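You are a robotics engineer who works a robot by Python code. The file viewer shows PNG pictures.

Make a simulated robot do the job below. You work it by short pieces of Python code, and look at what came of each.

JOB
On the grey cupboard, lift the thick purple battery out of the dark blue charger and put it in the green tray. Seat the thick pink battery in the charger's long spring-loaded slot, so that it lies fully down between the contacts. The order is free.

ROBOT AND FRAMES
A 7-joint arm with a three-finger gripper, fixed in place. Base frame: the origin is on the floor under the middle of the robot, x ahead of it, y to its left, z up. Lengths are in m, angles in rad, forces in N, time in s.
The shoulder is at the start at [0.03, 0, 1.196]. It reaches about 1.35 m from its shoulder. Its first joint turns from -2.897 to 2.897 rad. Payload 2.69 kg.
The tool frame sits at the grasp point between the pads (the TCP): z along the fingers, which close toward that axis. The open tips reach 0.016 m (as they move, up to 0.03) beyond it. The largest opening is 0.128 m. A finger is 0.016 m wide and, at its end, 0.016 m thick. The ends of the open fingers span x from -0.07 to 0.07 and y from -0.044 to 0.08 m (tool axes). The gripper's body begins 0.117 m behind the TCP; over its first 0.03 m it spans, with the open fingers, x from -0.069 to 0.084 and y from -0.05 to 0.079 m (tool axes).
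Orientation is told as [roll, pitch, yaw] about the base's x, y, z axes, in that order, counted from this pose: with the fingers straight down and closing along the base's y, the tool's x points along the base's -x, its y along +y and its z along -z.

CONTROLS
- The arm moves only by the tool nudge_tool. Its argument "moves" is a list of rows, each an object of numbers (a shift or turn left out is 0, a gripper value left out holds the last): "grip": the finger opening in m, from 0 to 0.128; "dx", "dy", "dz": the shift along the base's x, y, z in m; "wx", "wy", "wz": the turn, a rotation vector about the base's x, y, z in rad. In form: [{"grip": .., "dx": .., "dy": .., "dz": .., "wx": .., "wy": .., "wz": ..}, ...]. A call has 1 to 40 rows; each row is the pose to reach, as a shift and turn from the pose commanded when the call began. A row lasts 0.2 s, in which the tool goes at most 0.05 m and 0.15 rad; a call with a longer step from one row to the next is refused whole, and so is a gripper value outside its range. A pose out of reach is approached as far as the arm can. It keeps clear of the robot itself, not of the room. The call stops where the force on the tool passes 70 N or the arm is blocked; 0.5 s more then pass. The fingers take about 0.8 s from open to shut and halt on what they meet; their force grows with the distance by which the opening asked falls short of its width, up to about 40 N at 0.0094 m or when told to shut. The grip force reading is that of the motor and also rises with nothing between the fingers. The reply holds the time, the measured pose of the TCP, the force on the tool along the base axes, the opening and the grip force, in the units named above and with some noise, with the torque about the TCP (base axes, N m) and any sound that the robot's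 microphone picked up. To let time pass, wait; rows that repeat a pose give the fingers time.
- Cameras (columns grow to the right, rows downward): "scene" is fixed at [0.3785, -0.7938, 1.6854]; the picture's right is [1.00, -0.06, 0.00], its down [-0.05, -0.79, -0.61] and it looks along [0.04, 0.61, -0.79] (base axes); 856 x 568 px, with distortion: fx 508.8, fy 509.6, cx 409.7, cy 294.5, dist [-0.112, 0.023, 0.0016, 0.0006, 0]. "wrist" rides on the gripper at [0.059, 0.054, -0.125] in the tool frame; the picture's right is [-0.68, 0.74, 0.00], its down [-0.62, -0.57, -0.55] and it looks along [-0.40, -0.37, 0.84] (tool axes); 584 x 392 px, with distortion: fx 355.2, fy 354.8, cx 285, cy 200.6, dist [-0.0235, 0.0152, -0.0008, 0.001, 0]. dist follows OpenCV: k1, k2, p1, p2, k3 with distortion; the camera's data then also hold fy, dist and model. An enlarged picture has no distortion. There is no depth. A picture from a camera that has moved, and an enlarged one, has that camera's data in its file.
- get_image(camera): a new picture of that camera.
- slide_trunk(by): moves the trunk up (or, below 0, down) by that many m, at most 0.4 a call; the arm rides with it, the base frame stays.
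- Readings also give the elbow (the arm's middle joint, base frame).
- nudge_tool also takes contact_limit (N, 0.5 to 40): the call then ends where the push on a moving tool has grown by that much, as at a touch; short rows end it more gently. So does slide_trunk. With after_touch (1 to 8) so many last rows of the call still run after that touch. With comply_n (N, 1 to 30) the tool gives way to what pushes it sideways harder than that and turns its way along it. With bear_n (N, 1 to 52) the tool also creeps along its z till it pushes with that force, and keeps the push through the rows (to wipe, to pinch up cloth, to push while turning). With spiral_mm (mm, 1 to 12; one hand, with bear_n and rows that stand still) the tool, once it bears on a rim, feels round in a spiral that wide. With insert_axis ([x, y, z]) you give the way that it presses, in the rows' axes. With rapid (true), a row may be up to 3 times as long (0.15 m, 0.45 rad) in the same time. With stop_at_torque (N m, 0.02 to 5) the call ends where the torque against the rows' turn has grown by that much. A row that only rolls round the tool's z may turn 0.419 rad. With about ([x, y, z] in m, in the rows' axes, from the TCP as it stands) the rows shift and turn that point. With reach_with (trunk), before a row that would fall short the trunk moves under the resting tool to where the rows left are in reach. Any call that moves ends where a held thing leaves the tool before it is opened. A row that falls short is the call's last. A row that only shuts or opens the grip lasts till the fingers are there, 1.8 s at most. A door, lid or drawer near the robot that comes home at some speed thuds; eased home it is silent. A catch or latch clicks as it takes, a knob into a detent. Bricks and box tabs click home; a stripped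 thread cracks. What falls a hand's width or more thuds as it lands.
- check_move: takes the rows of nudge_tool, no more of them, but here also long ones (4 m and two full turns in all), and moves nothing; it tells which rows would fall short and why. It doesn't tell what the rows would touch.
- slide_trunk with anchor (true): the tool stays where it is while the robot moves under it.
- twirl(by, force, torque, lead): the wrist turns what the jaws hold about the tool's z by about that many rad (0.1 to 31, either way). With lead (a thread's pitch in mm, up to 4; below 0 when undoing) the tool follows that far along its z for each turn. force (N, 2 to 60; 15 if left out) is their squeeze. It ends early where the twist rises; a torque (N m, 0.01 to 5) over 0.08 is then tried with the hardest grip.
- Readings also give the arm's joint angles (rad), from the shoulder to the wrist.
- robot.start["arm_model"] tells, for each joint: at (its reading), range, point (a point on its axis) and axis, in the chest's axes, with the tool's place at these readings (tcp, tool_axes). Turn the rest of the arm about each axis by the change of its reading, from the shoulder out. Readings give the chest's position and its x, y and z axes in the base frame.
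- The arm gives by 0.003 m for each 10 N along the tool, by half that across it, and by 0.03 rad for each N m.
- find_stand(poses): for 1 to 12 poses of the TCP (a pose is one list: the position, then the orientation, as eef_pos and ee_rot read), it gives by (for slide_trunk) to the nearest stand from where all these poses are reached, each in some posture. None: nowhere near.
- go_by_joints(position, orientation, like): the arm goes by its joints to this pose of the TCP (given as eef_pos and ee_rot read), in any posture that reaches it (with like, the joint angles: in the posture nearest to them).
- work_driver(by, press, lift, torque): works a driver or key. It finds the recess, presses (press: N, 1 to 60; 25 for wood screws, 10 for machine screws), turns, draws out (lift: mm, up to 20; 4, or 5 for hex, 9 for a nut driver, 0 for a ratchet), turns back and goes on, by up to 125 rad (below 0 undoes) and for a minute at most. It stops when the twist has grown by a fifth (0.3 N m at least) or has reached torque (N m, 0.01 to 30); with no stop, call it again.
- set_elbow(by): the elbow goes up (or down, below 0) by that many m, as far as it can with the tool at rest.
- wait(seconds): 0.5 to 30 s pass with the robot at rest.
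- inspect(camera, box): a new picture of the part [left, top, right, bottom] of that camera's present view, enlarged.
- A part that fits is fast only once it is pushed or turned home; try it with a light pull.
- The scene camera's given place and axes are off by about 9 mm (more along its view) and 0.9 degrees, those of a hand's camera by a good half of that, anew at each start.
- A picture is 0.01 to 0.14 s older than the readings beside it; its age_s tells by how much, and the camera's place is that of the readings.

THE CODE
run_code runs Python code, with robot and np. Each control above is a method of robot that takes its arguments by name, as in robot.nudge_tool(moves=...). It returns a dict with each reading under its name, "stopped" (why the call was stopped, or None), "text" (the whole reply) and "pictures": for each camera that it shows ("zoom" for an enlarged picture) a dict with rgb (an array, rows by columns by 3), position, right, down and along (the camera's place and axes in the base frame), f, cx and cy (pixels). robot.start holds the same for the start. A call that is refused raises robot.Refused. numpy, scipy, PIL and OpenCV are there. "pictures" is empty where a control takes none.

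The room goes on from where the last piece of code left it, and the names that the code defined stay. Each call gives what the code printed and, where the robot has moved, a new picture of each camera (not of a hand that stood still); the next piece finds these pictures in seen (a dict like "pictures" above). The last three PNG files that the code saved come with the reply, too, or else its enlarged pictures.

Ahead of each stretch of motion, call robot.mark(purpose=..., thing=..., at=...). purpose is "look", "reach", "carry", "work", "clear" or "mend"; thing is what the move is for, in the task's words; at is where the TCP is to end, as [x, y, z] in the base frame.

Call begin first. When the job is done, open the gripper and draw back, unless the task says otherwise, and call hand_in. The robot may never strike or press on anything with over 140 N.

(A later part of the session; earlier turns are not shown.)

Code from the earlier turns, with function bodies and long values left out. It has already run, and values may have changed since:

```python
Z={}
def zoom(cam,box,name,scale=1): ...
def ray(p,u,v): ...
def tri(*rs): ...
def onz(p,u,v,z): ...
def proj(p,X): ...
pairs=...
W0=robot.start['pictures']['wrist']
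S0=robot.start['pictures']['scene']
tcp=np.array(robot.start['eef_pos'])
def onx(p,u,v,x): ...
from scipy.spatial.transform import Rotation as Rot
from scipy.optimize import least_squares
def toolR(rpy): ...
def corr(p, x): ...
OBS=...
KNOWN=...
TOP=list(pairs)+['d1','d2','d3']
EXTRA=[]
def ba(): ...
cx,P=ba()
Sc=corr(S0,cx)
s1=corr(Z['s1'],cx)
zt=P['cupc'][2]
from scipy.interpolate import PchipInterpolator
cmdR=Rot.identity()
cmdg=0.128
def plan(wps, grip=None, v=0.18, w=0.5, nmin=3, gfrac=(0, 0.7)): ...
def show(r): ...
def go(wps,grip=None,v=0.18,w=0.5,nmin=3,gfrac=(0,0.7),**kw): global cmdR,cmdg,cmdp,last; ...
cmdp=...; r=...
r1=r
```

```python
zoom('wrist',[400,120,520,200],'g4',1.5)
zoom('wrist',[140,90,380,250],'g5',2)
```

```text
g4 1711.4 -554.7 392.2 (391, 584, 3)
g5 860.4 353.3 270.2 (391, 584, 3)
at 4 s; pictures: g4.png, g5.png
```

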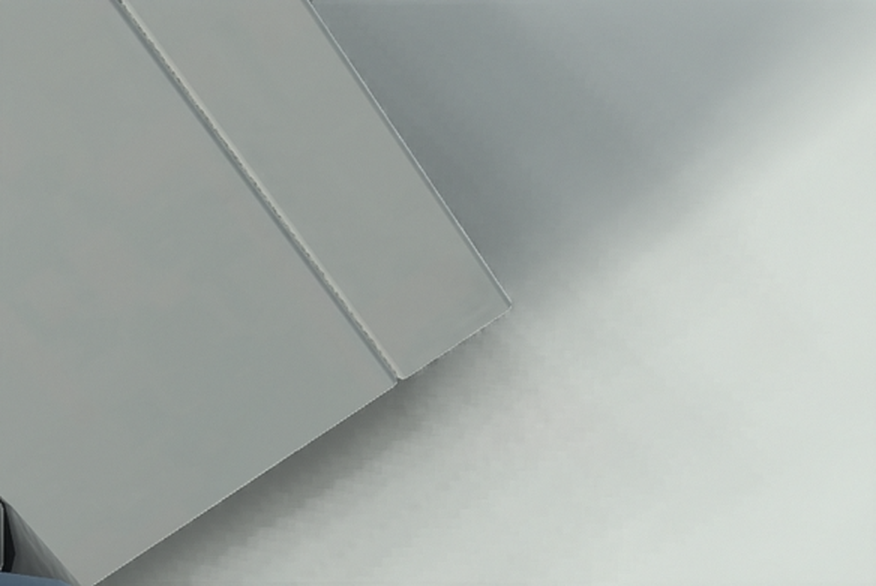

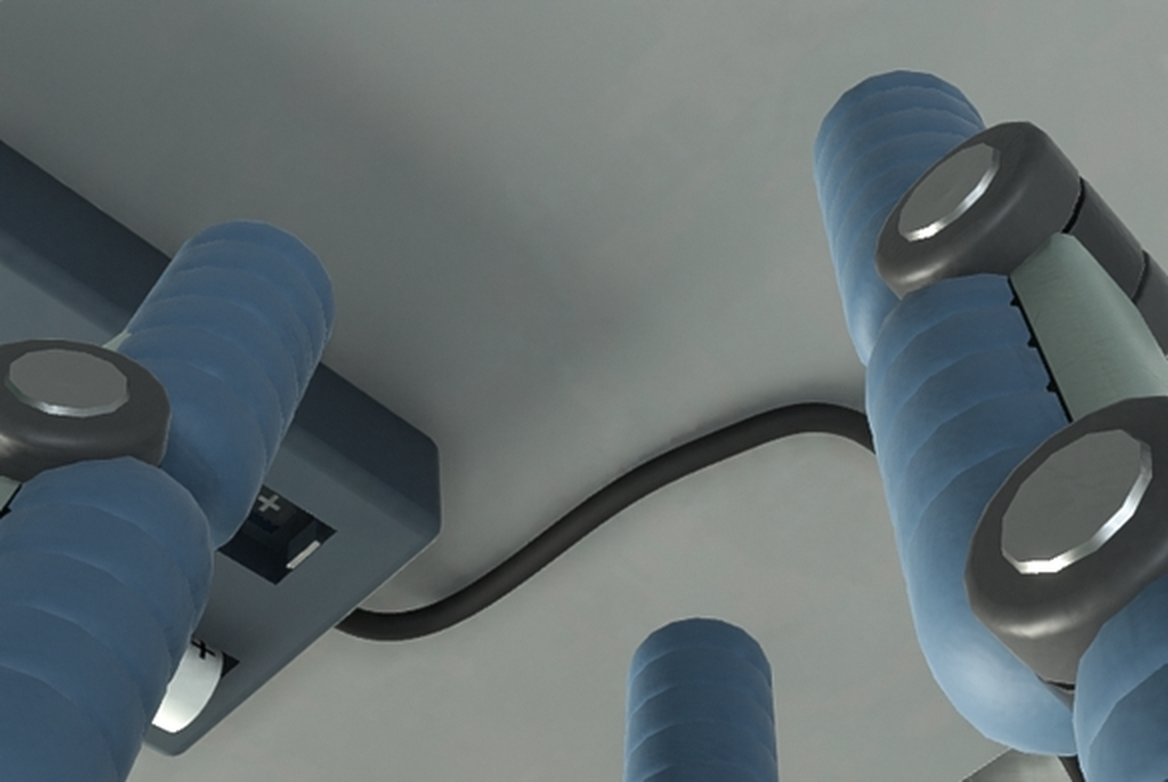

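```python
def add(pic,sc,sg,d):
    for k,uv in d.items(): OBS.append((k,Z[pic],(np.array(uv,float)+0.5)/sc-0.5,sg))
add('g3',2,1.5,{'d1':(440,199),'d2':(560,275),'d3':(223,458),'disp':(342,518),'L -x+y':(526,491),'L -x-y':(458,560),'AA +x+y':(935,540),'AA +x-y':(878,590),'L +x+y':(842,666)})
add('c',2,1,{'L +x+y':(758,595)});TOP.append('L +x+y')
add('g4',1.5,3,{'cupc':(399,380)})
add('g5',2,3,{'fA':(258,285),'fB':(700,680),'fC':(900,153)})
add('g2',1,3,{'fA':(330,472),'fC':(413,329),'fB':(553,426)})
p1=np.array(r1['eef_pos']);R1=Rot.from_euler('xyz',r1['ee_rot']).as_matrix()
EXTRA.append(lambda x,P:(R1.T@((P['fA']+P['fB']+P['fC'])/3-p1))[:2]/0.0007)
cx,P=ba()
for k,v in P.items(): print(k,v)
for k in ('fA','fB','fC'): print(k,R1.T@(P[k]-p1))
Sc=corr(S0,cx);s1=corr(Z['s1'],cx)
for z in (1.32,1.335,1.35):
    print(z,onz(s1,193,20,z),onz(s1,733,0,z),onx(s1,184,68,onz(s1,193,20,z)[0]))
AM=robot.start['arm_model']
def fk(q,chest):
    pts=np.array(AM['point']+[AM['tcp']]);ax=np.array(AM['axis'])
    for i in range(7):
        R=Rot.from_rotvec(ax[i]/np.linalg.norm(ax[i])*(q[i]-AM['at'][i]))
        pts[i+1:]=R.apply(pts[i+1:]-pts[i])+pts[i]
        if i<6: ax[i+1:]=R.apply(ax[i+1:])
    return pts+chest
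def clear(r):
    pts=fk(r['joint angles'],np.array(r['chest position']))
    a,b=pts[4],pts[5];Q=a+np.linspace(-0.3,1,60)[:,None]*(b-a)
    d=np.hypot(np.maximum(0.60-Q[:,0],0),np.maximum(1.305-Q[:,2],0))
    return d.min(),np.degrees(np.arcsin((a-b)[2]/np.linalg.norm(a-b))),b
print(clear(r1))
# wall socket -> wall x
print(tri(ray(corr(W0,cx),301,258),ray(corr(Z['s4'],cx),776,136)))
```

```text
cost 8.658372817291827 112 x [-0.0084 -0.0208 -0.0056 -0.      0.0009 -0.0028  0.0052  0.0013  0.0074
  0.0062 -0.0008 -0.0011] sd [0.0039 0.0036 0.004  0.0044 0.0045 0.0048 0.0029 0.0034 0.0032 0.0009
 0.0014 0.0019 0.001  0.0011 0.0016]
AA +x+y [0.6498 0.0563 0.8515]
AA +x-y [0.6498 0.0392 0.8515]
AA -x+y [0.5969 0.0562 0.8515]
AA -x-y [0.5968 0.0391 0.8515]
L +x+y [0.657  0.0192 0.8515]
L +x-y [ 0.6571 -0.0021  0.8515]
L -x+y [0.5895 0.0191 0.8515]
L -x-y [ 0.5894 -0.0022  0.8515]
cupc [0.834  0.2302 0.8215]
d1 [0.5501 0.0605 0.8515]
d2 [0.5702 0.0606 0.8515]
d3 [ 0.5498 -0.0058  0.8516]
disp [ 0.5701 -0.0056  0.8516]
fA [0.5726 0.141  0.9482]
fB [0.6343 0.1401 0.9619]
fC [0.6032 0.1949 0.9555]
fA [-0.0316 -0.0178 -0.0271]
fB [ 0.0315 -0.0188 -0.0258]
fC [-0.0001  0.036  -0.0259]
1.32 [0.6151 0.1253 1.32  ] [0.862  0.1264 1.32  ] [0.6151 0.1279 1.2987]
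1.335 [0.6055 0.0876 1.335 ] [0.8422 0.0887 1.335 ] [0.6055 0.0902 1.3145]
1.35 [0.5958 0.05   1.35  ] [0.8224 0.051  1.35  ] [0.5958 0.0524 1.3304]
(np.float64(0.07495639419889105), np.float64(43.727729512534296), array([0.5442, 0.1593, 1.255 ]))
(array([0.8498, 0.0454, 0.9455]), [0.023347073785364818, 0.023347073785364967])
at 4 s; pictures: none, as the robot has not moved
```

```python
cmdp=np.array([0.599,0.159,0.9805])
robot.mark(purpose='reach',thing='thick purple battery',at=[0.626,0.003,0.880])
r2=go([([0.612,0.055,0.93],[0,-0.13,0]),([0.623,0.003,0.902],[0,-0.05,0])],v=0.14)
print(clear(r2))
zoom('scene',[440,160,560,260],'h1')
zoom('wrist',[150,60,400,300],'h2',2)
zoom('scene',[400,0,620,147],'h3')
```

```text
{'stopped': None, 'clock': 5.9, 'eef_pos': [0.6242, 0.0033, 0.9015], 'ee_rot': [0.004, -0.047, 0.0], 'wrist_force': [0.0, -0.7, 0.8], 'moment': [0.01, 0.0, -0.01], 'finger_gap': 0.0562, 'grip_force': 0.0, 'joint angles': [-0.005, 0.143, 0.396, 1.908, 0.005, 0.646, 0.0], 'elbow': [0.2508, 0.0019, 1.543], 'chest position': [0.0005, -0.0007, 1.0557]}
  > joints allow a turn about the tool's z of: [2.967, -2.967]
(np.float64(0.07238711997714767), np.float64(50.20097248980254), array([0.61  , 0.0022, 1.1801]))
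h1 2825.1 -81.2 759.8 (569, 856, 3)
h2 575.4 308.6 229.2 (391, 584, 3)
h3 1767.3 58.3 1085.6 (569, 856, 3)
at 6 s; pictures: scene, wrist, h1.png, h2.png, h3.png
```

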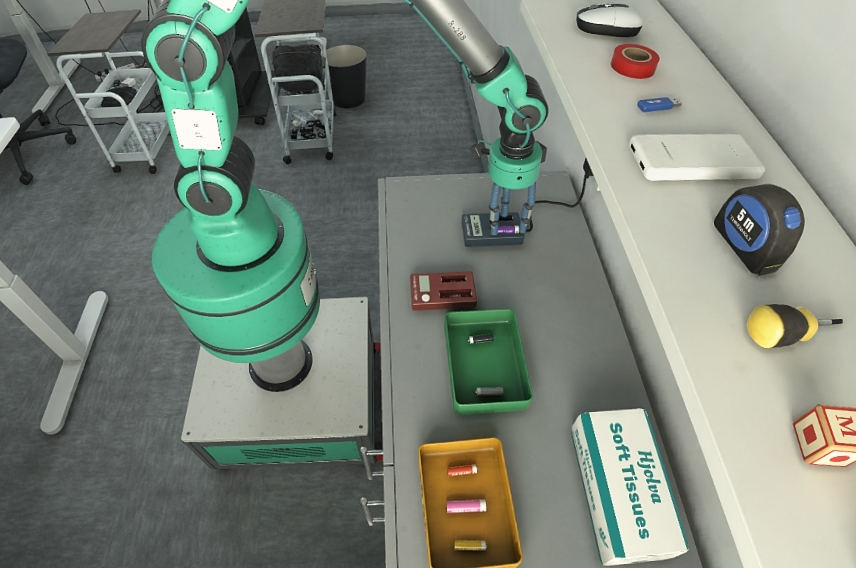

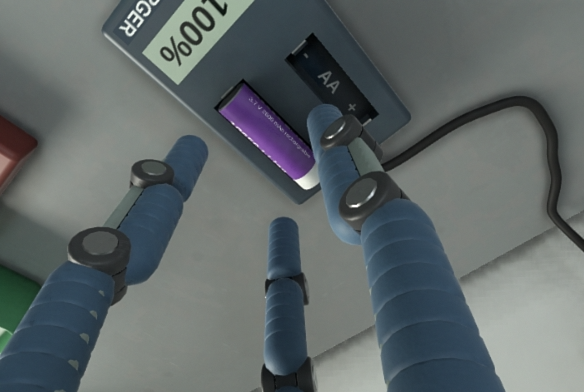

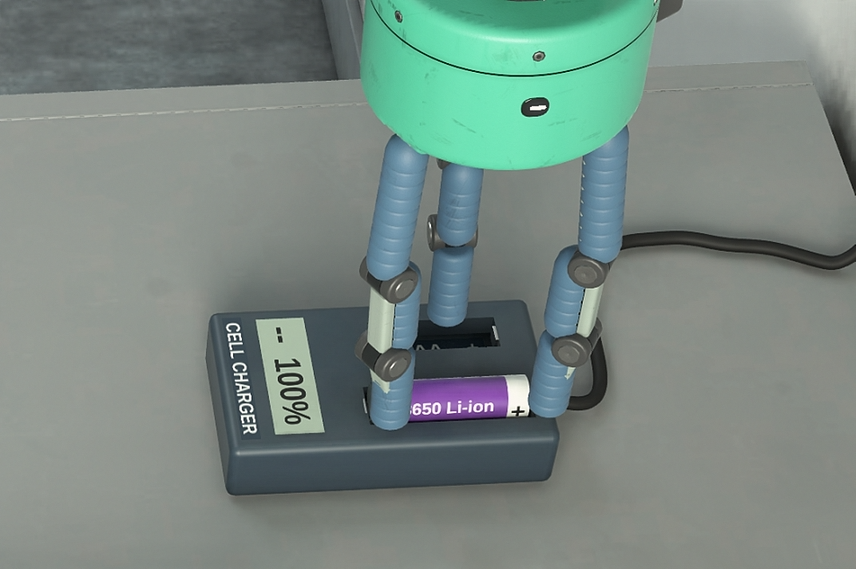

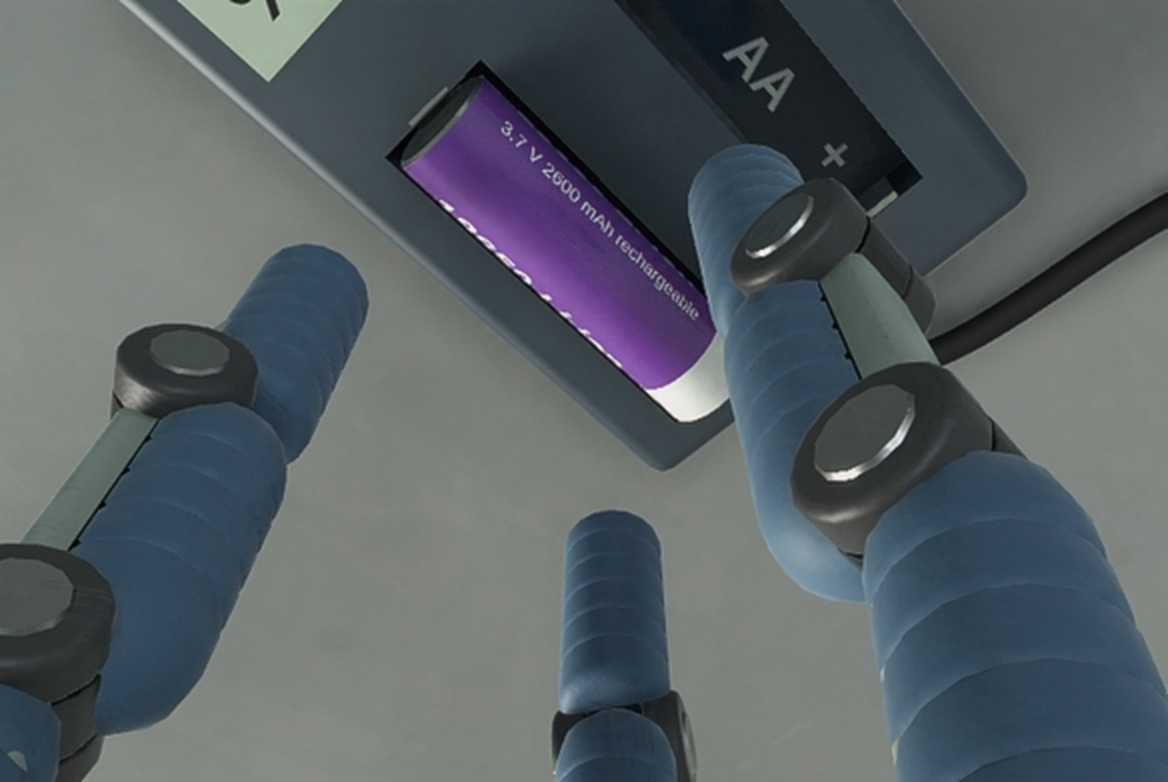

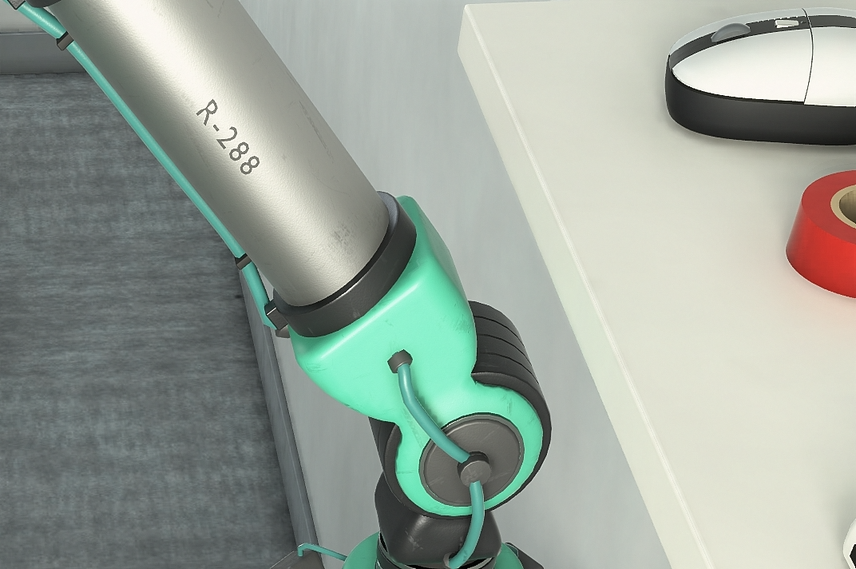

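```python
add('h2',2,1.2,{'disp':(269,81),'L -x+y':(481,60),'L -x-y':(386,158),'AA +x+y':(922,178)})
add('h1',1,2.5,{'gA':(389,415),'gC':(448,312),'gB':(549,402)})
for k,k2 in (('fA','gA'),('fB','gB'),('fC','gC')):
    uv=[o[2] for o in OBS if o[0]==k and o[1] is Z['g5']][0]
    a,b=Z['g5'],Z['h2']
    OBS.append((k2,b,(uv-[a['cx'],a['cy']])/a['f']*b['f']+[b['cx'],b['cy']],2))
p2=np.array(r2['eef_pos']);R2=Rot.from_euler('xyz',r2['ee_rot']).as_matrix()
EXTRA.append(lambda x,P:(R2.T@((P['gA']+P['gB']+P['gC'])/3-p2))[:2]/0.0007)
cx,P=ba()
for k,v in P.items(): print(k,v)
for k in ('gA','gB','gC'): print(k,R2.T@(P[k]-p2))
zoom('wrist',[200,65,290,125],'i1',2)
zoom('wrist',[270,25,360,85],'i2',2)
```

```text
cost 11.080078944310705 134 x [-0.0097 -0.0215 -0.0096  0.0029 -0.0006  0.0008  0.0069  0.0061  0.0045
  0.0061 -0.0014 -0.    ] sd [0.0037 0.0035 0.0026 0.004  0.0042 0.0038 0.0017 0.0013 0.0022 0.0006
 0.0012 0.0015 0.0006 0.0006 0.0014]
AA +x+y [0.6508 0.0578 0.8506]
AA +x-y [0.6509 0.0407 0.8505]
AA -x+y [0.598  0.0574 0.8505]
AA -x-y [0.598  0.0403 0.8505]
L +x+y [0.6581 0.0208 0.8505]
L +x-y [ 0.6584 -0.0004  0.8505]
L -x+y [0.5908 0.0204 0.8505]
L -x-y [ 0.5908 -0.0008  0.8505]
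cupc [0.8341 0.2323 0.8204]
d1 [0.5512 0.0614 0.8506]
d2 [0.5713 0.0617 0.8505]
d3 [ 0.5513 -0.0046  0.8506]
disp [ 0.5716 -0.0043  0.8506]
fA [0.5732 0.1415 0.9472]
fB [0.6347 0.1409 0.9609]
fC [0.6035 0.1954 0.9545]
gA [ 0.5938 -0.015   0.8706]
gB [ 0.657  -0.0155  0.8749]
gC [0.6254 0.039  0.8729]
gA [-0.0318 -0.0184 -0.0294]
gB [ 0.0315 -0.0189 -0.028 ]
gC [-0.0002  0.0355 -0.0288]
i1 2293.4 551.5 880.0 (391, 584, 3)
i2 2294.4 97.8 1139.7 (391, 584, 3)
at 6 s; pictures: i1.png, i2.png
```

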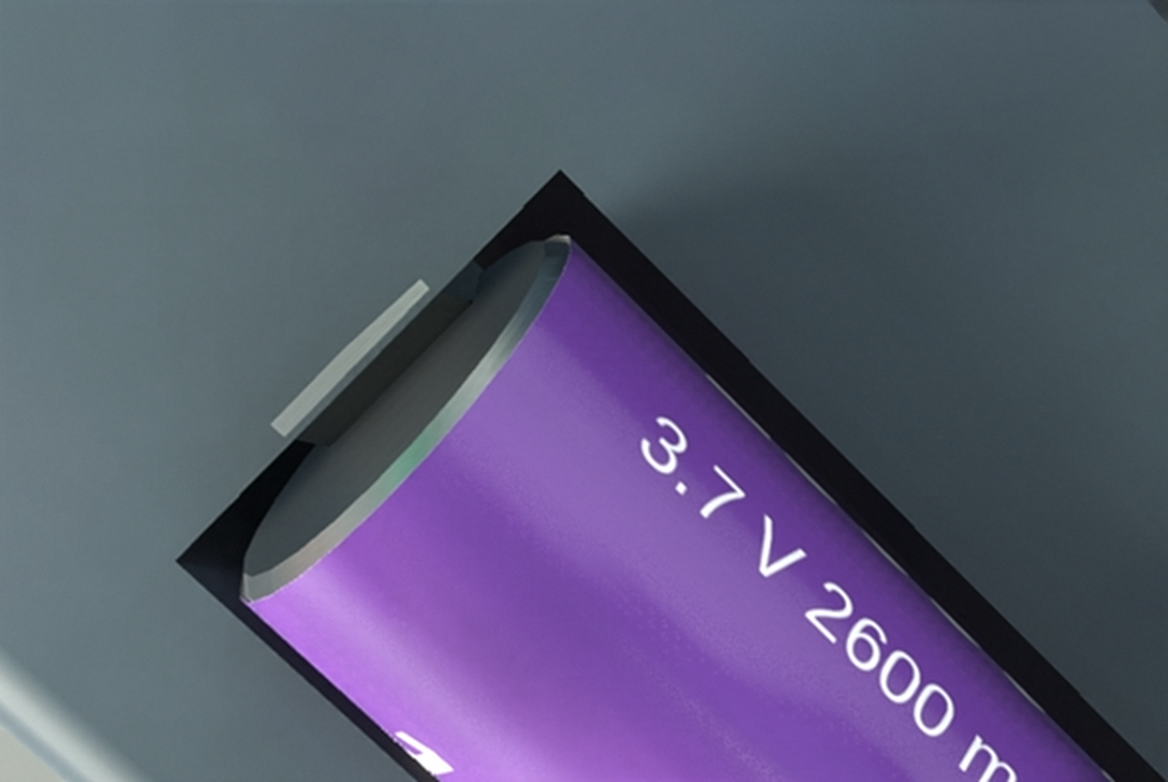

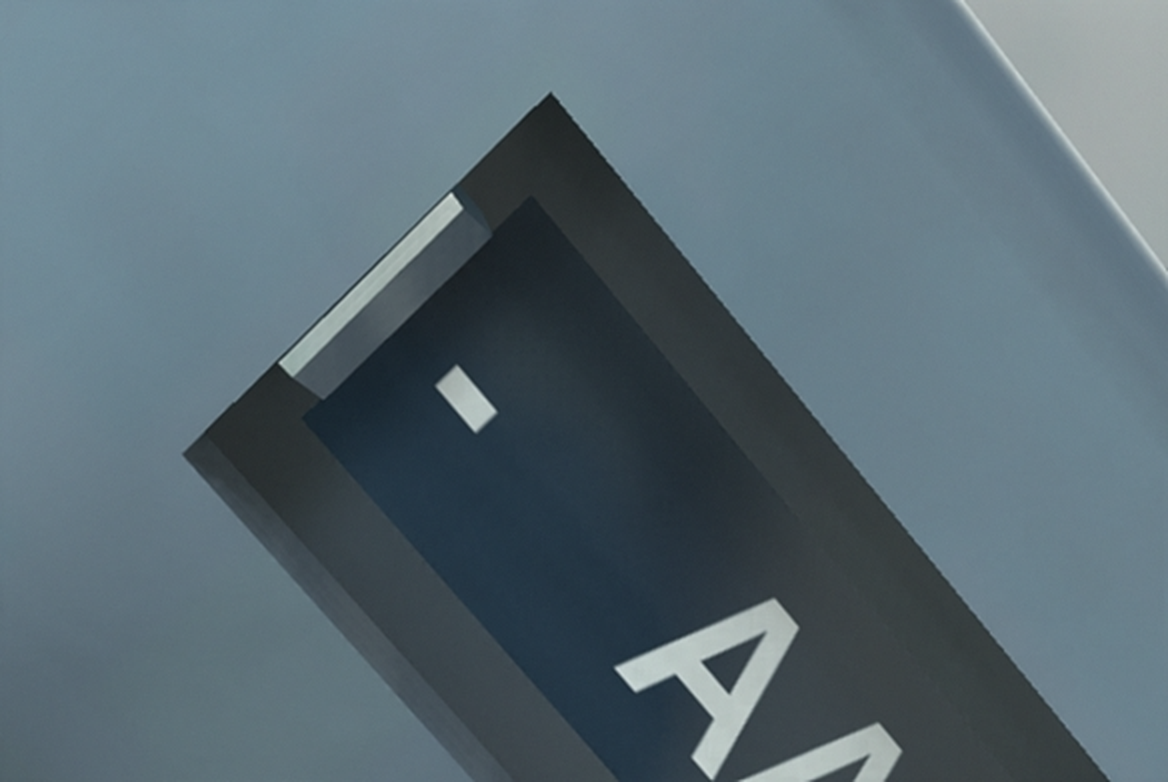

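```python
r3=go([([0.6245,0.0042,0.887],[0,-0.005,0.004]),([0.625,0.0042,0.8798],[0,0,0.004])],grip=0.045,v=0.022,contact_limit=4)
zoom('scene',[470,195,545,250],'j1')
zoom('wrist',[170,90,370,260],'j2',2)
```

```text
{'stopped': None, 'clock': 7.6, 'eef_pos': [0.6243, 0.0046, 0.8794], 'ee_rot': [0.0, -0.002, 0.0], 'wrist_force': [0.5, 1.2, 0.9], 'moment': [-0.01, 0.0, 0.01], 'finger_gap': 0.0453, 'grip_force': 0.0, 'joint angles': [-0.007, 0.188, 0.403, 1.88, 0.002, 0.668, 0.005], 'elbow': [0.2732, 0.0019, 1.5306], 'chest position': [0.0006, -0.0008, 1.0557]}
  > joints allow a turn about the tool's z of: [2.967, -2.967]
j1 5150.1 -571.1 1019.0 (569, 856, 3)
j2 813.4 326.7 254.5 (391, 584, 3)
at 8 s; pictures: scene, wrist, j1.png, j2.png
```

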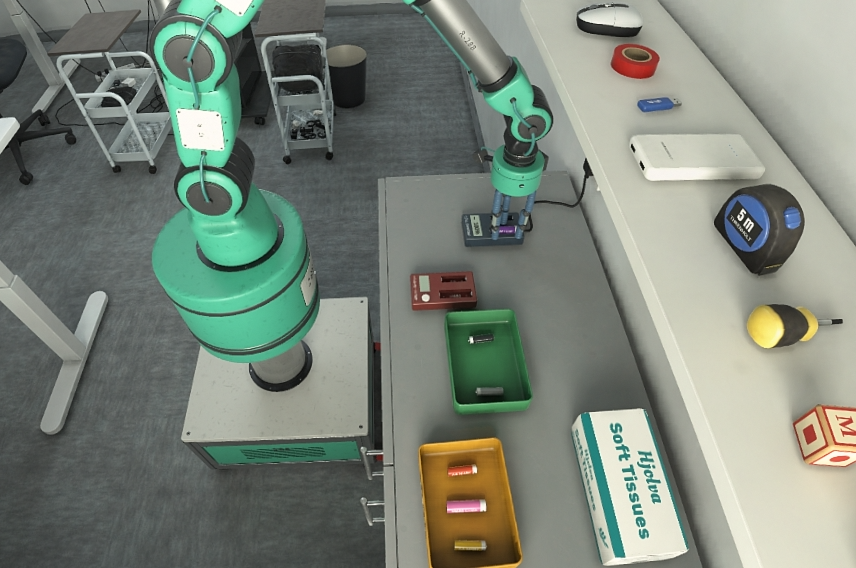

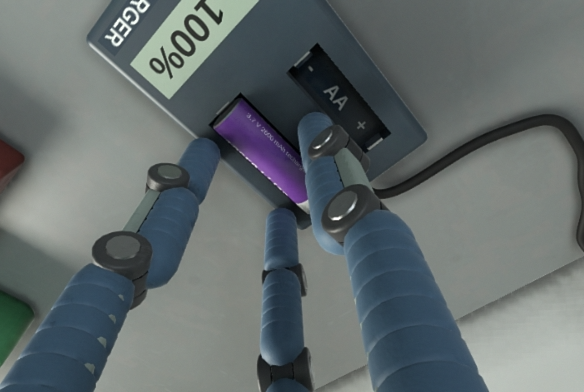

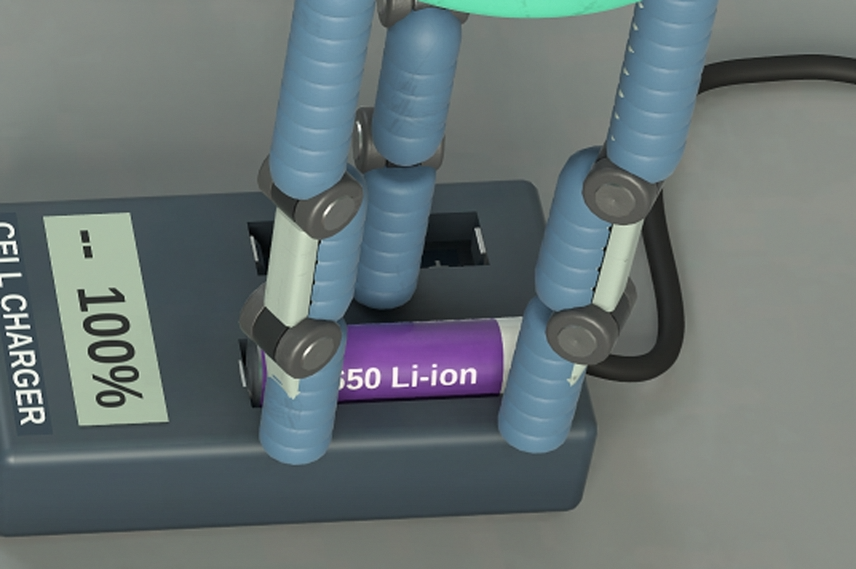

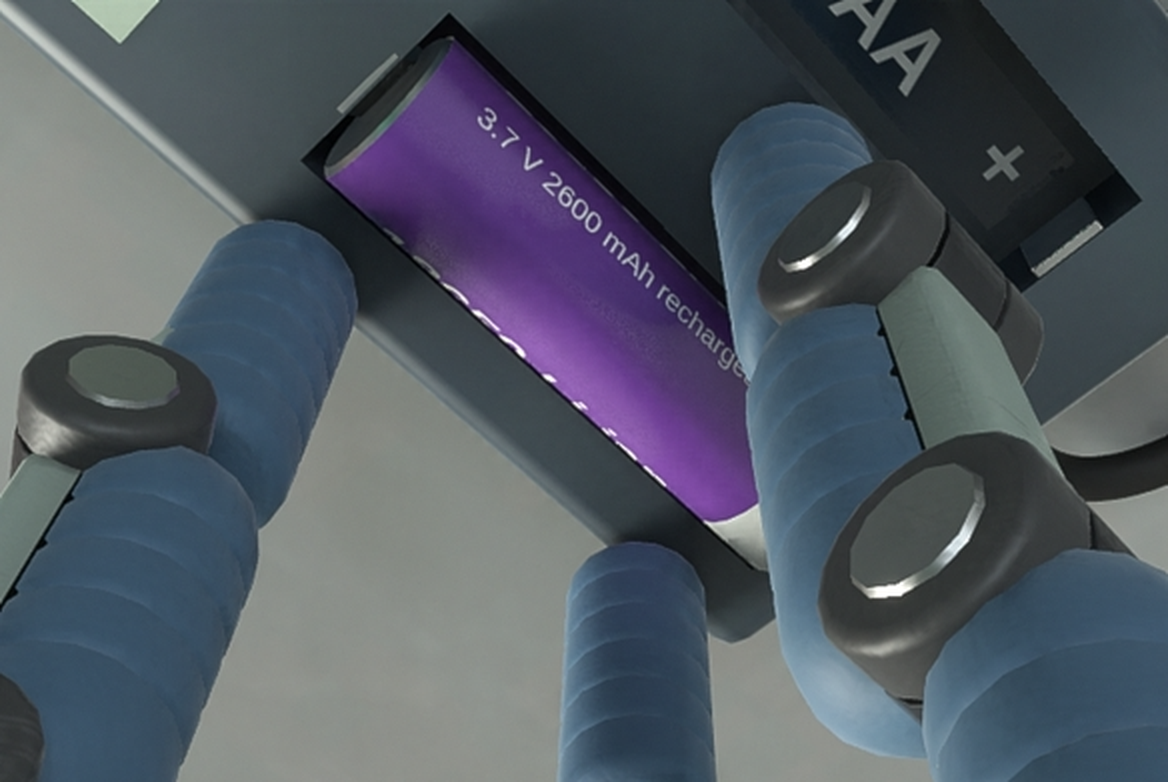

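```python
r4=go([([0.625,0.0042,0.8773],[0,0,0.004])],v=0.004,contact_limit=3)
zoom('scene',[470,195,545,250],'k1')
```

```text
{'stopped': "stopped in row 3: the force on the tool changed by as much as was asked; the commanded pose now lies on the row's line, as far along as the tool got", 'clock': 8.6, 'eef_pos': [0.6243, 0.0046, 0.8793], 'ee_rot': [0.0, -0.002, 0.0], 'wrist_force': [0.8, -0.7, 1.2], 'moment': [-0.02, 0.03, 0.01], 'finger_gap': 0.0453, 'grip_force': 0.1, 'joint angles': [-0.007, 0.188, 0.403, 1.88, 0.0, 0.668, 0.005], 'elbow': [0.2736, 0.001, 1.5336], 'chest position': [0.0006, -0.0008, 1.0557]}
  > joints allow a turn about the tool's z of: [2.967, -2.967]
  > stopped in row 3: the force on the tool changed by as much as was asked; the commanded pose now lies on the row's line, as far along as the tool got
k1 5150.1 -571.1 1019.0 (569, 856, 3)
at 9 s; pictures: scene, wrist, k1.png
```

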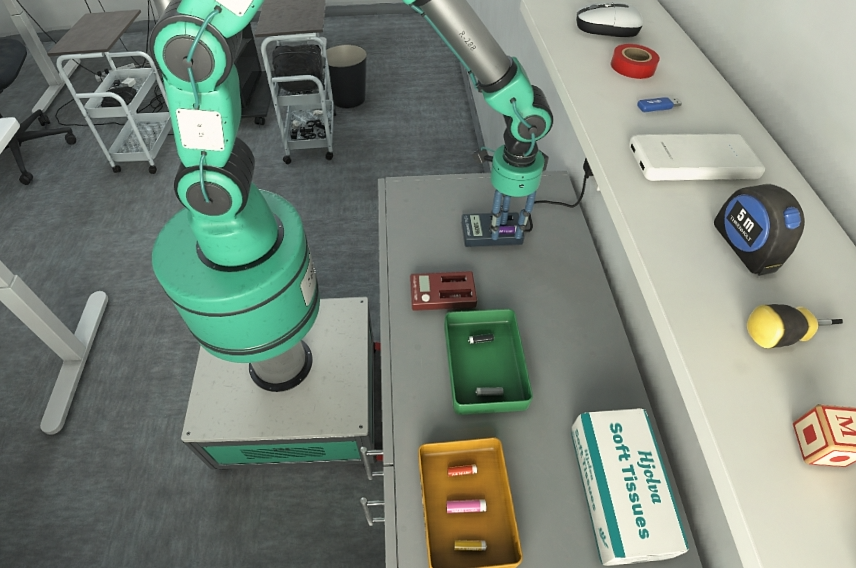

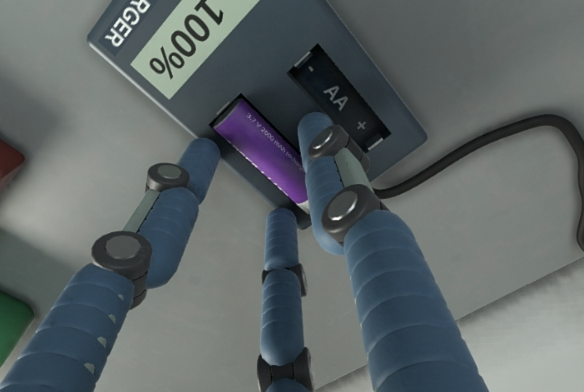

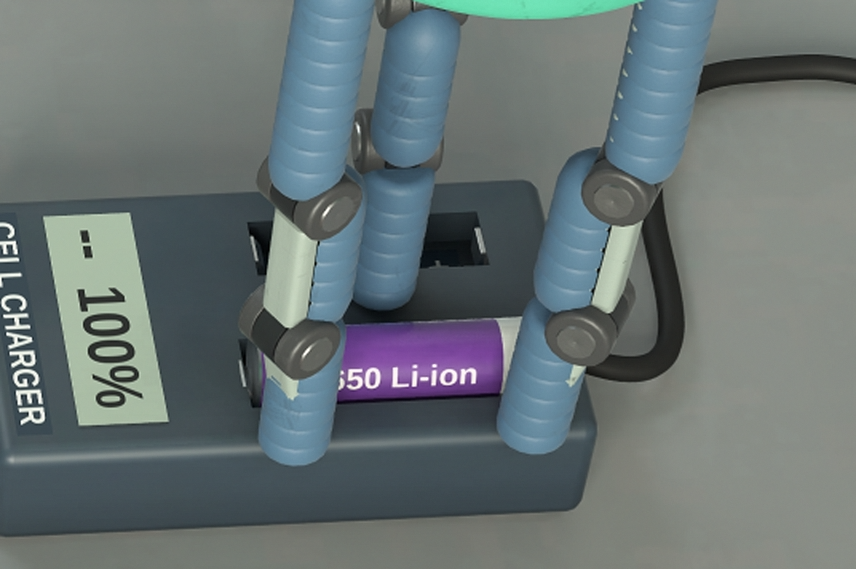

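```python
cmdp=np.array([0.625,0.0042,0.8793]);cmdR=Rot.from_euler('xyz',[0,0,0.004])
r5=robot.nudge_tool(moves=[{'grip':0.023}]);show(r5)
zoom('scene',[470,195,545,250],'l1')
zoom('wrist',[170,90,370,260],'l2',2)
```

```text
{'stopped': None, 'clock': 9.3, 'eef_pos': [0.6242, 0.0046, 0.8789], 'ee_rot': [0.0, 0.0, 0.0], 'wrist_force': [-1.0, 0.8, 0.3], 'moment': [-0.01, 0.02, 0.01], 'finger_gap': 0.0293, 'grip_force': 19.5, 'joint angles': [-0.007, 0.188, 0.403, 1.88, 0.0, 0.668, 0.007], 'elbow': [0.2736, 0.001, 1.5336], 'chest position': [0.0006, -0.0008, 1.0557]}
  > mean force: [-0.18, 0.16, 0.26]
  > joints allow a turn about the tool's z of: [2.967, -2.967]
l1 5150.1 -571.1 1019.0 (569, 856, 3)
l2 813.4 326.7 254.5 (391, 584, 3)
at 9 s; pictures: scene, wrist, l1.png, l2.png
```

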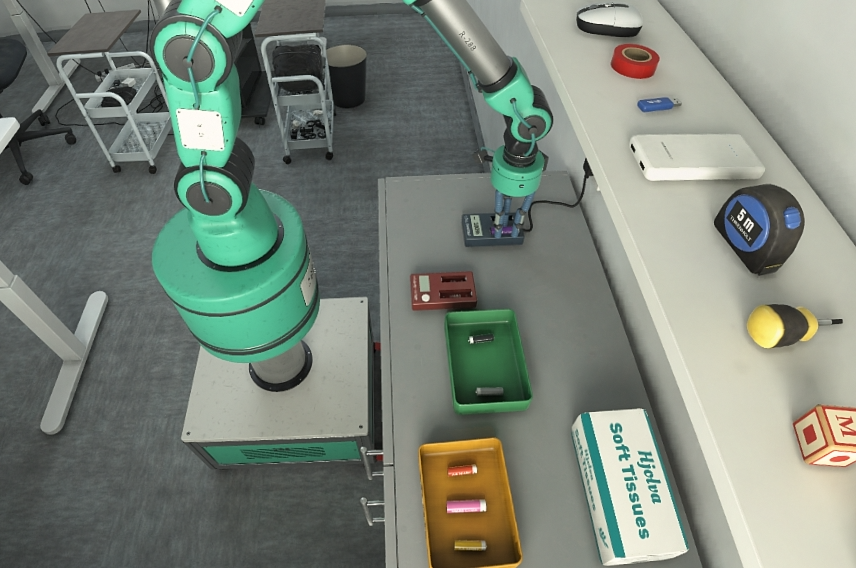

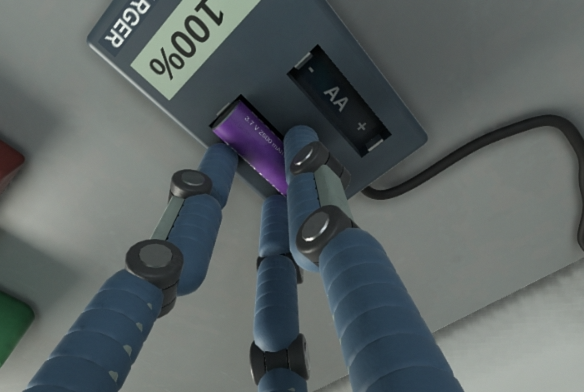

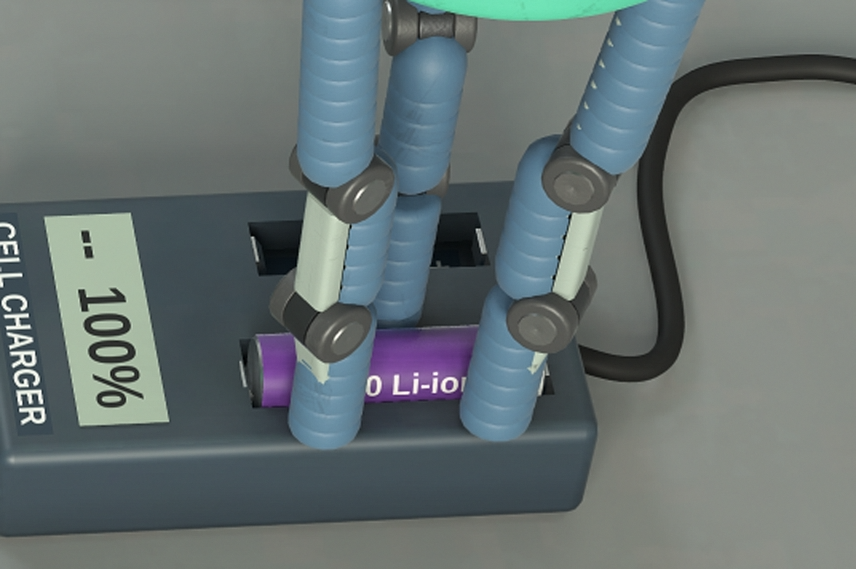

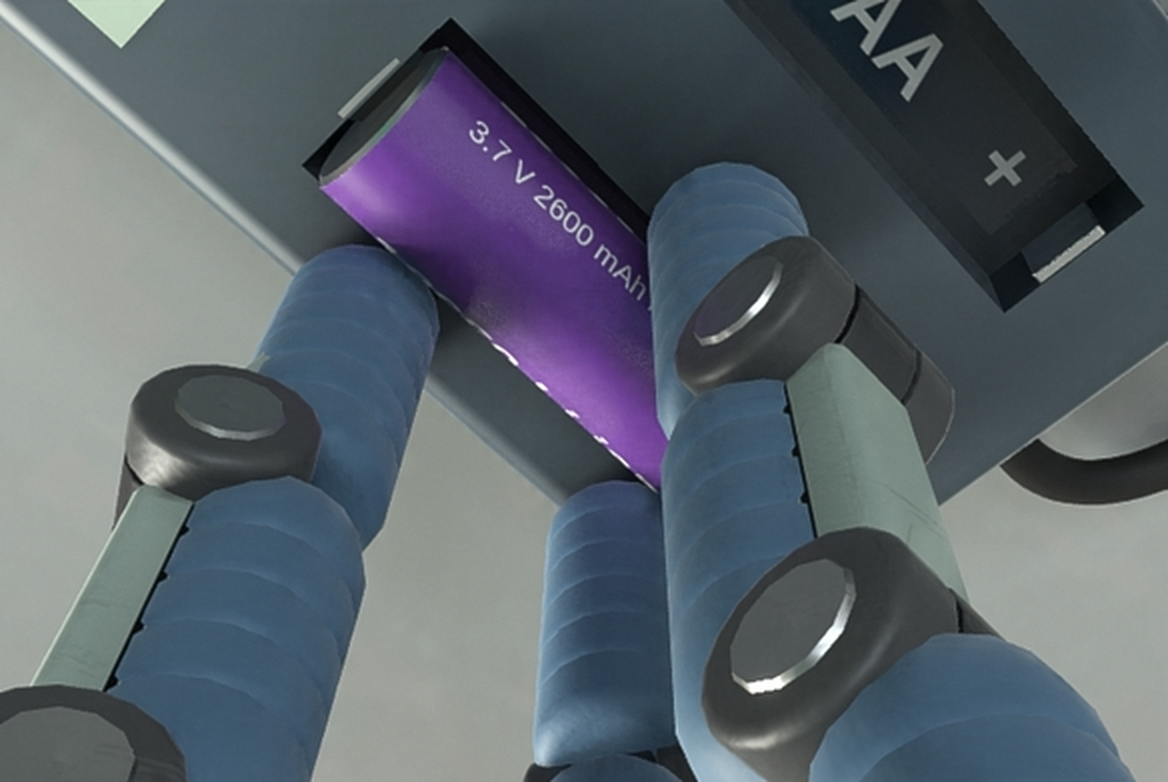

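```python
robot.mark(purpose='work',thing='thick purple battery',at=[0.6205,0.0042,0.895])
r6=go([([0.6212,0.0044,0.8838],[0,-0.12,0.004]),([0.6205,0.0044,0.895],[0,-0.15,0.004])],v=0.015,w=0.15,contact_limit=25)
print(clear(r6))
zoom('scene',[455,195,545,255],'m1')
zoom('wrist',[170,60,370,230],'m2',2)
```

```text
{'stopped': None, 'clock': 11.9, 'eef_pos': [0.6191, 0.0059, 0.8957], 'ee_rot': [0.001, -0.149, 0.007], 'wrist_force': [0.0, -0.4, -0.4], 'moment': [-0.02, -0.01, 0.03], 'finger_gap': 0.0293, 'grip_force': 19.4, 'joint angles': [-0.009, 0.091, 0.428, 1.965, -0.002, 0.508, 0.003], 'elbow': [0.2312, 0.0045, 1.5484], 'chest position': [0.0006, -0.0007, 1.0557]}
  > joints allow a turn about the tool's z of: [2.967, -2.967]
(np.float64(0.09867057732866176), np.float64(52.32097463472065), array([0.5779, 0.0042, 1.1722]))
m1 4727.6 -419.2 935.4 (569, 856, 3)
m2 813.0 326.8 323.7 (391, 584, 3)
at 12 s; pictures: scene, wrist, m1.png, m2.png
```

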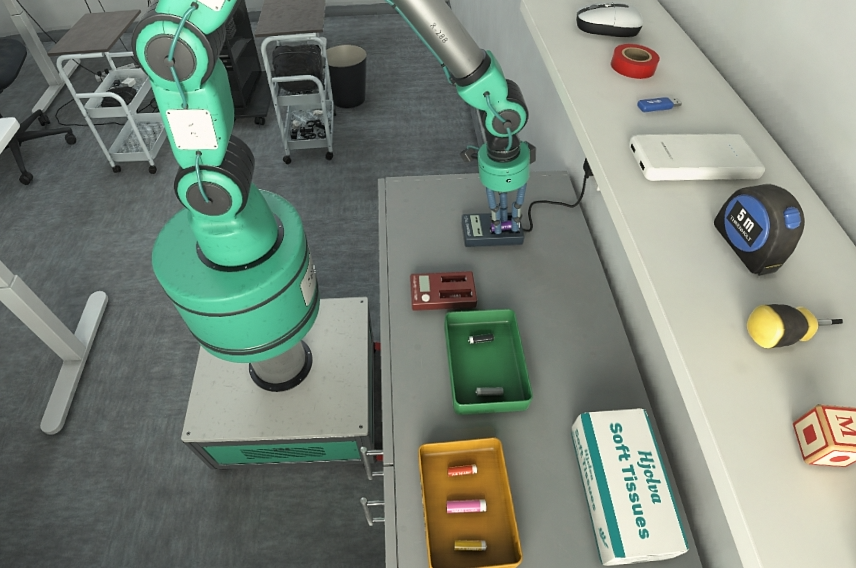

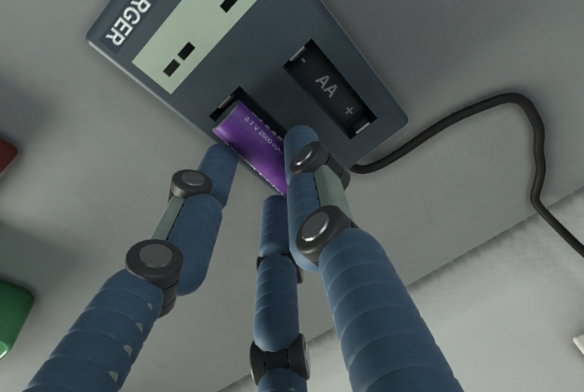

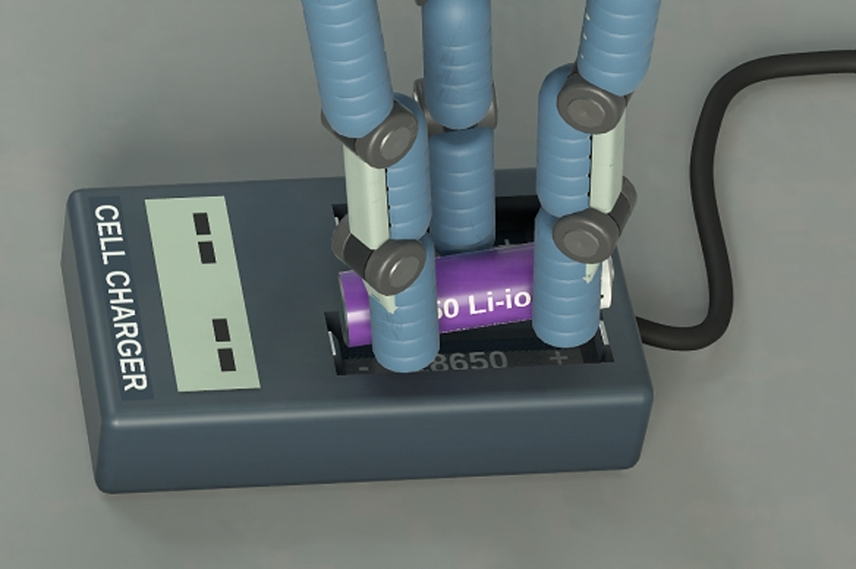

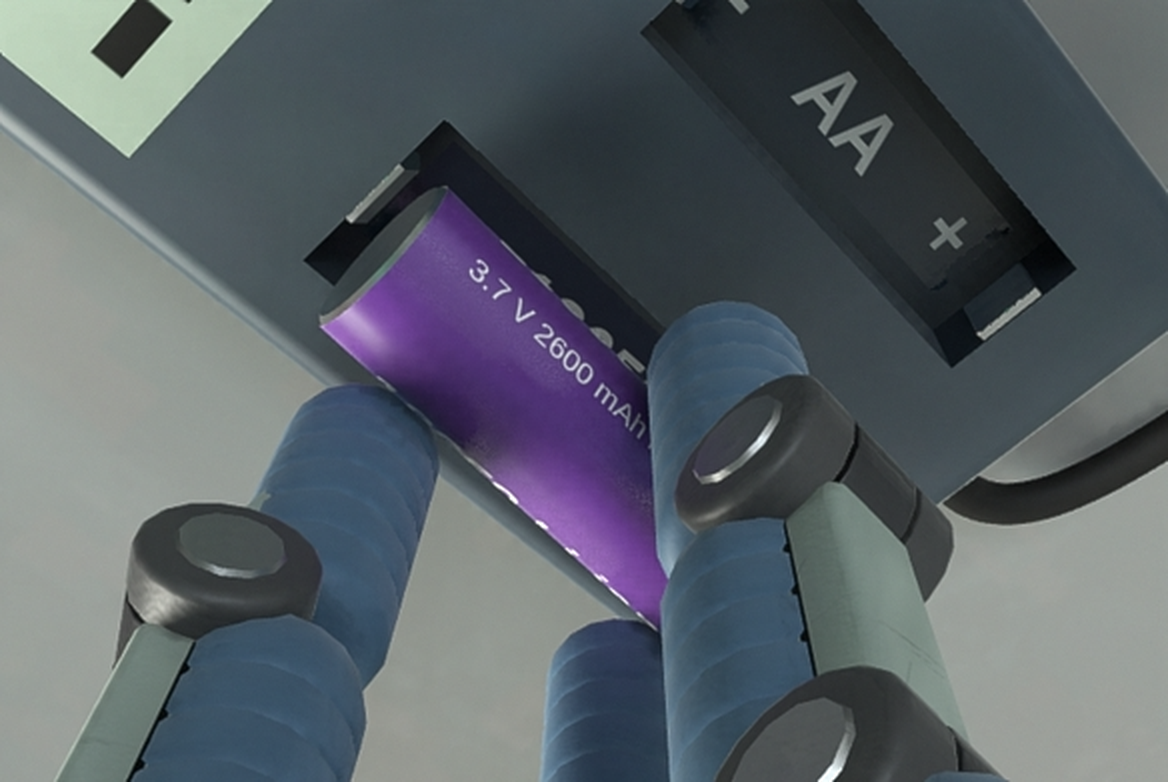

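```python
s2=corr(Z['s2'],cx);zz=corr(Z['z1'],cx);zt=0.821
for z in (0.855,0.865):
    print('green rim',[onz(s2,*uv,z) for uv in [(128,80),(438,63),(172,492),(528,472)]])
print('green base near',onz(s2,172,535,zt),onz(s2,503,518,zt))
print('blk',onz(s2,237,203,zt+0.009),onz(s2,348,188,zt+0.009),'grey',onz(s2,271,433,zt+0.009),onz(s2,392,432,zt+0.009))
for z in (0.845,0.855):
    print('yel rim',[onz(zz,*uv,z) for uv in [(182,58),(497,30),(228,580),(598,540)]])
for z in (0.829,0.833,0.837):
    a,b=onz(zz,291,308,z),onz(zz,445,303,z);print('pink',a,b,np.linalg.norm(a-b),np.arctan2(*(b-a)[1::-1]))
print('red',onz(zz,352,161,0.83),'yel',onz(zz,385,466,0.83))
print('tissue',onz(corr(S0,cx),580,412,0.88),onz(corr(S0,cx),572,428,0.821))
```

```text
green rim [array([ 0.4676, -0.2146,  0.855 ]), array([ 0.6069, -0.2125,  0.855 ]), array([ 0.4679, -0.4127,  0.855 ]), array([ 0.6091, -0.4112,  0.855 ])]
green rim [array([ 0.4666, -0.2215,  0.865 ]), array([ 0.6042, -0.2195,  0.865 ]), array([ 0.4669, -0.4173,  0.865 ]), array([ 0.6063, -0.4158,  0.865 ])]
green base near [ 0.4696 -0.4158  0.821 ] [ 0.6044 -0.4151  0.821 ]
blk [ 0.5126 -0.2658  0.83  ] [ 0.5625 -0.2605  0.83  ] grey [ 0.5138 -0.3772  0.83  ] [ 0.5635 -0.3792  0.83  ]
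yel rim [array([ 0.4015, -0.4788,  0.845 ]), array([ 0.5413, -0.4728,  0.845 ]), array([ 0.4077, -0.6808,  0.845 ]), array([ 0.5492, -0.6739,  0.845 ])]
yel rim [array([ 0.4012, -0.4825,  0.855 ]), array([ 0.5394, -0.4767,  0.855 ]), array([ 0.4074, -0.6821,  0.855 ]), array([ 0.5472, -0.6753,  0.855 ])]
pink [ 0.4411 -0.5809  0.829 ] [ 0.5051 -0.5819  0.829 ] 0.06395831397402252 -0.016281274720745063
pink [ 0.4409 -0.5819  0.833 ] [ 0.5045 -0.5829  0.833 ] 0.0636594825702688 -0.016281274720746412
pink [ 0.4406 -0.5829  0.837 ] [ 0.5039 -0.5839  0.837 ] 0.06336065116651503 -0.016281274720746038
red [ 0.4728 -0.5222  0.83  ] yel [ 0.4729 -0.642   0.83  ]
tissue [ 0.6787 -0.4502  0.88  ] [ 0.6787 -0.4547  0.821 ]
at 12 s; pictures: none, as the robot has not moved
```

```python
robot.mark(purpose='carry',thing='thick purple battery',at=[0.538,-0.325,0.860])
r7=go([([0.605,-0.03,0.925],[0,-0.14,0]),([0.545,-0.29,0.918],[0,-0.02,0]),([0.538,-0.325,0.870],[0,0,0])],v=0.2)
if not r7['stopped']:
    r8=go([([0.538,-0.325,0.856],[0,0,0])],v=0.012,contact_limit=3)
zoom('scene',[440,310,545,420],'n1')
zoom('scene',[480,208,535,245],'n2')
```

```text
{'stopped': None, 'clock': 14.9, 'eef_pos': [0.5372, -0.3258, 0.8698], 'ee_rot': [-0.001, -0.005, -0.001], 'wrist_force': [0.5, -1.0, 0.9], 'moment': [-0.02, -0.01, 0.0], 'finger_gap': 0.0293, 'grip_force': 19.0, 'joint angles': [0.572, 0.199, 0.429, 1.85, 0.003, 0.66, -0.574], 'elbow': [0.2433, -0.1383, 1.5207], 'chest position': [0.0004, -0.0008, 1.0557]}
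  > joints allow a turn about the tool's z of: [3.491, -2.443]
{'stopped': "stopped in row 7: the force on the tool changed by as much as was asked; the commanded pose now lies on the row's line, as far along as the tool got", 'clock': 16.7, 'eef_pos': [0.538, -0.3253, 0.8626], 'ee_rot': [-0.002, -0.002, 0.001], 'wrist_force': [-0.7, -0.7, 1.0], 'moment': [0.0, 0.02, 0.01], 'finger_gap': 0.0293, 'grip_force': 19.2, 'joint angles': [0.569, 0.206, 0.436, 1.848, 0.002, 0.648, -0.571], 'elbow': [0.2462, -0.1404, 1.5188], 'chest position': [0.0006, -0.0008, 1.0557]}
  > joints allow a turn about the tool's z of: [3.491, -2.443]
  > stopped in row 7: the force on the tool changed by as much as was asked; the commanded pose now lies on the row's line, as far along as the tool got
n1 2594.8 0.9 -78.8 (569, 856, 3)
n2 6862.9 -901.5 1207.9 (569, 856, 3)
at 17 s; pictures: scene, wrist, n1.png, n2.png
```

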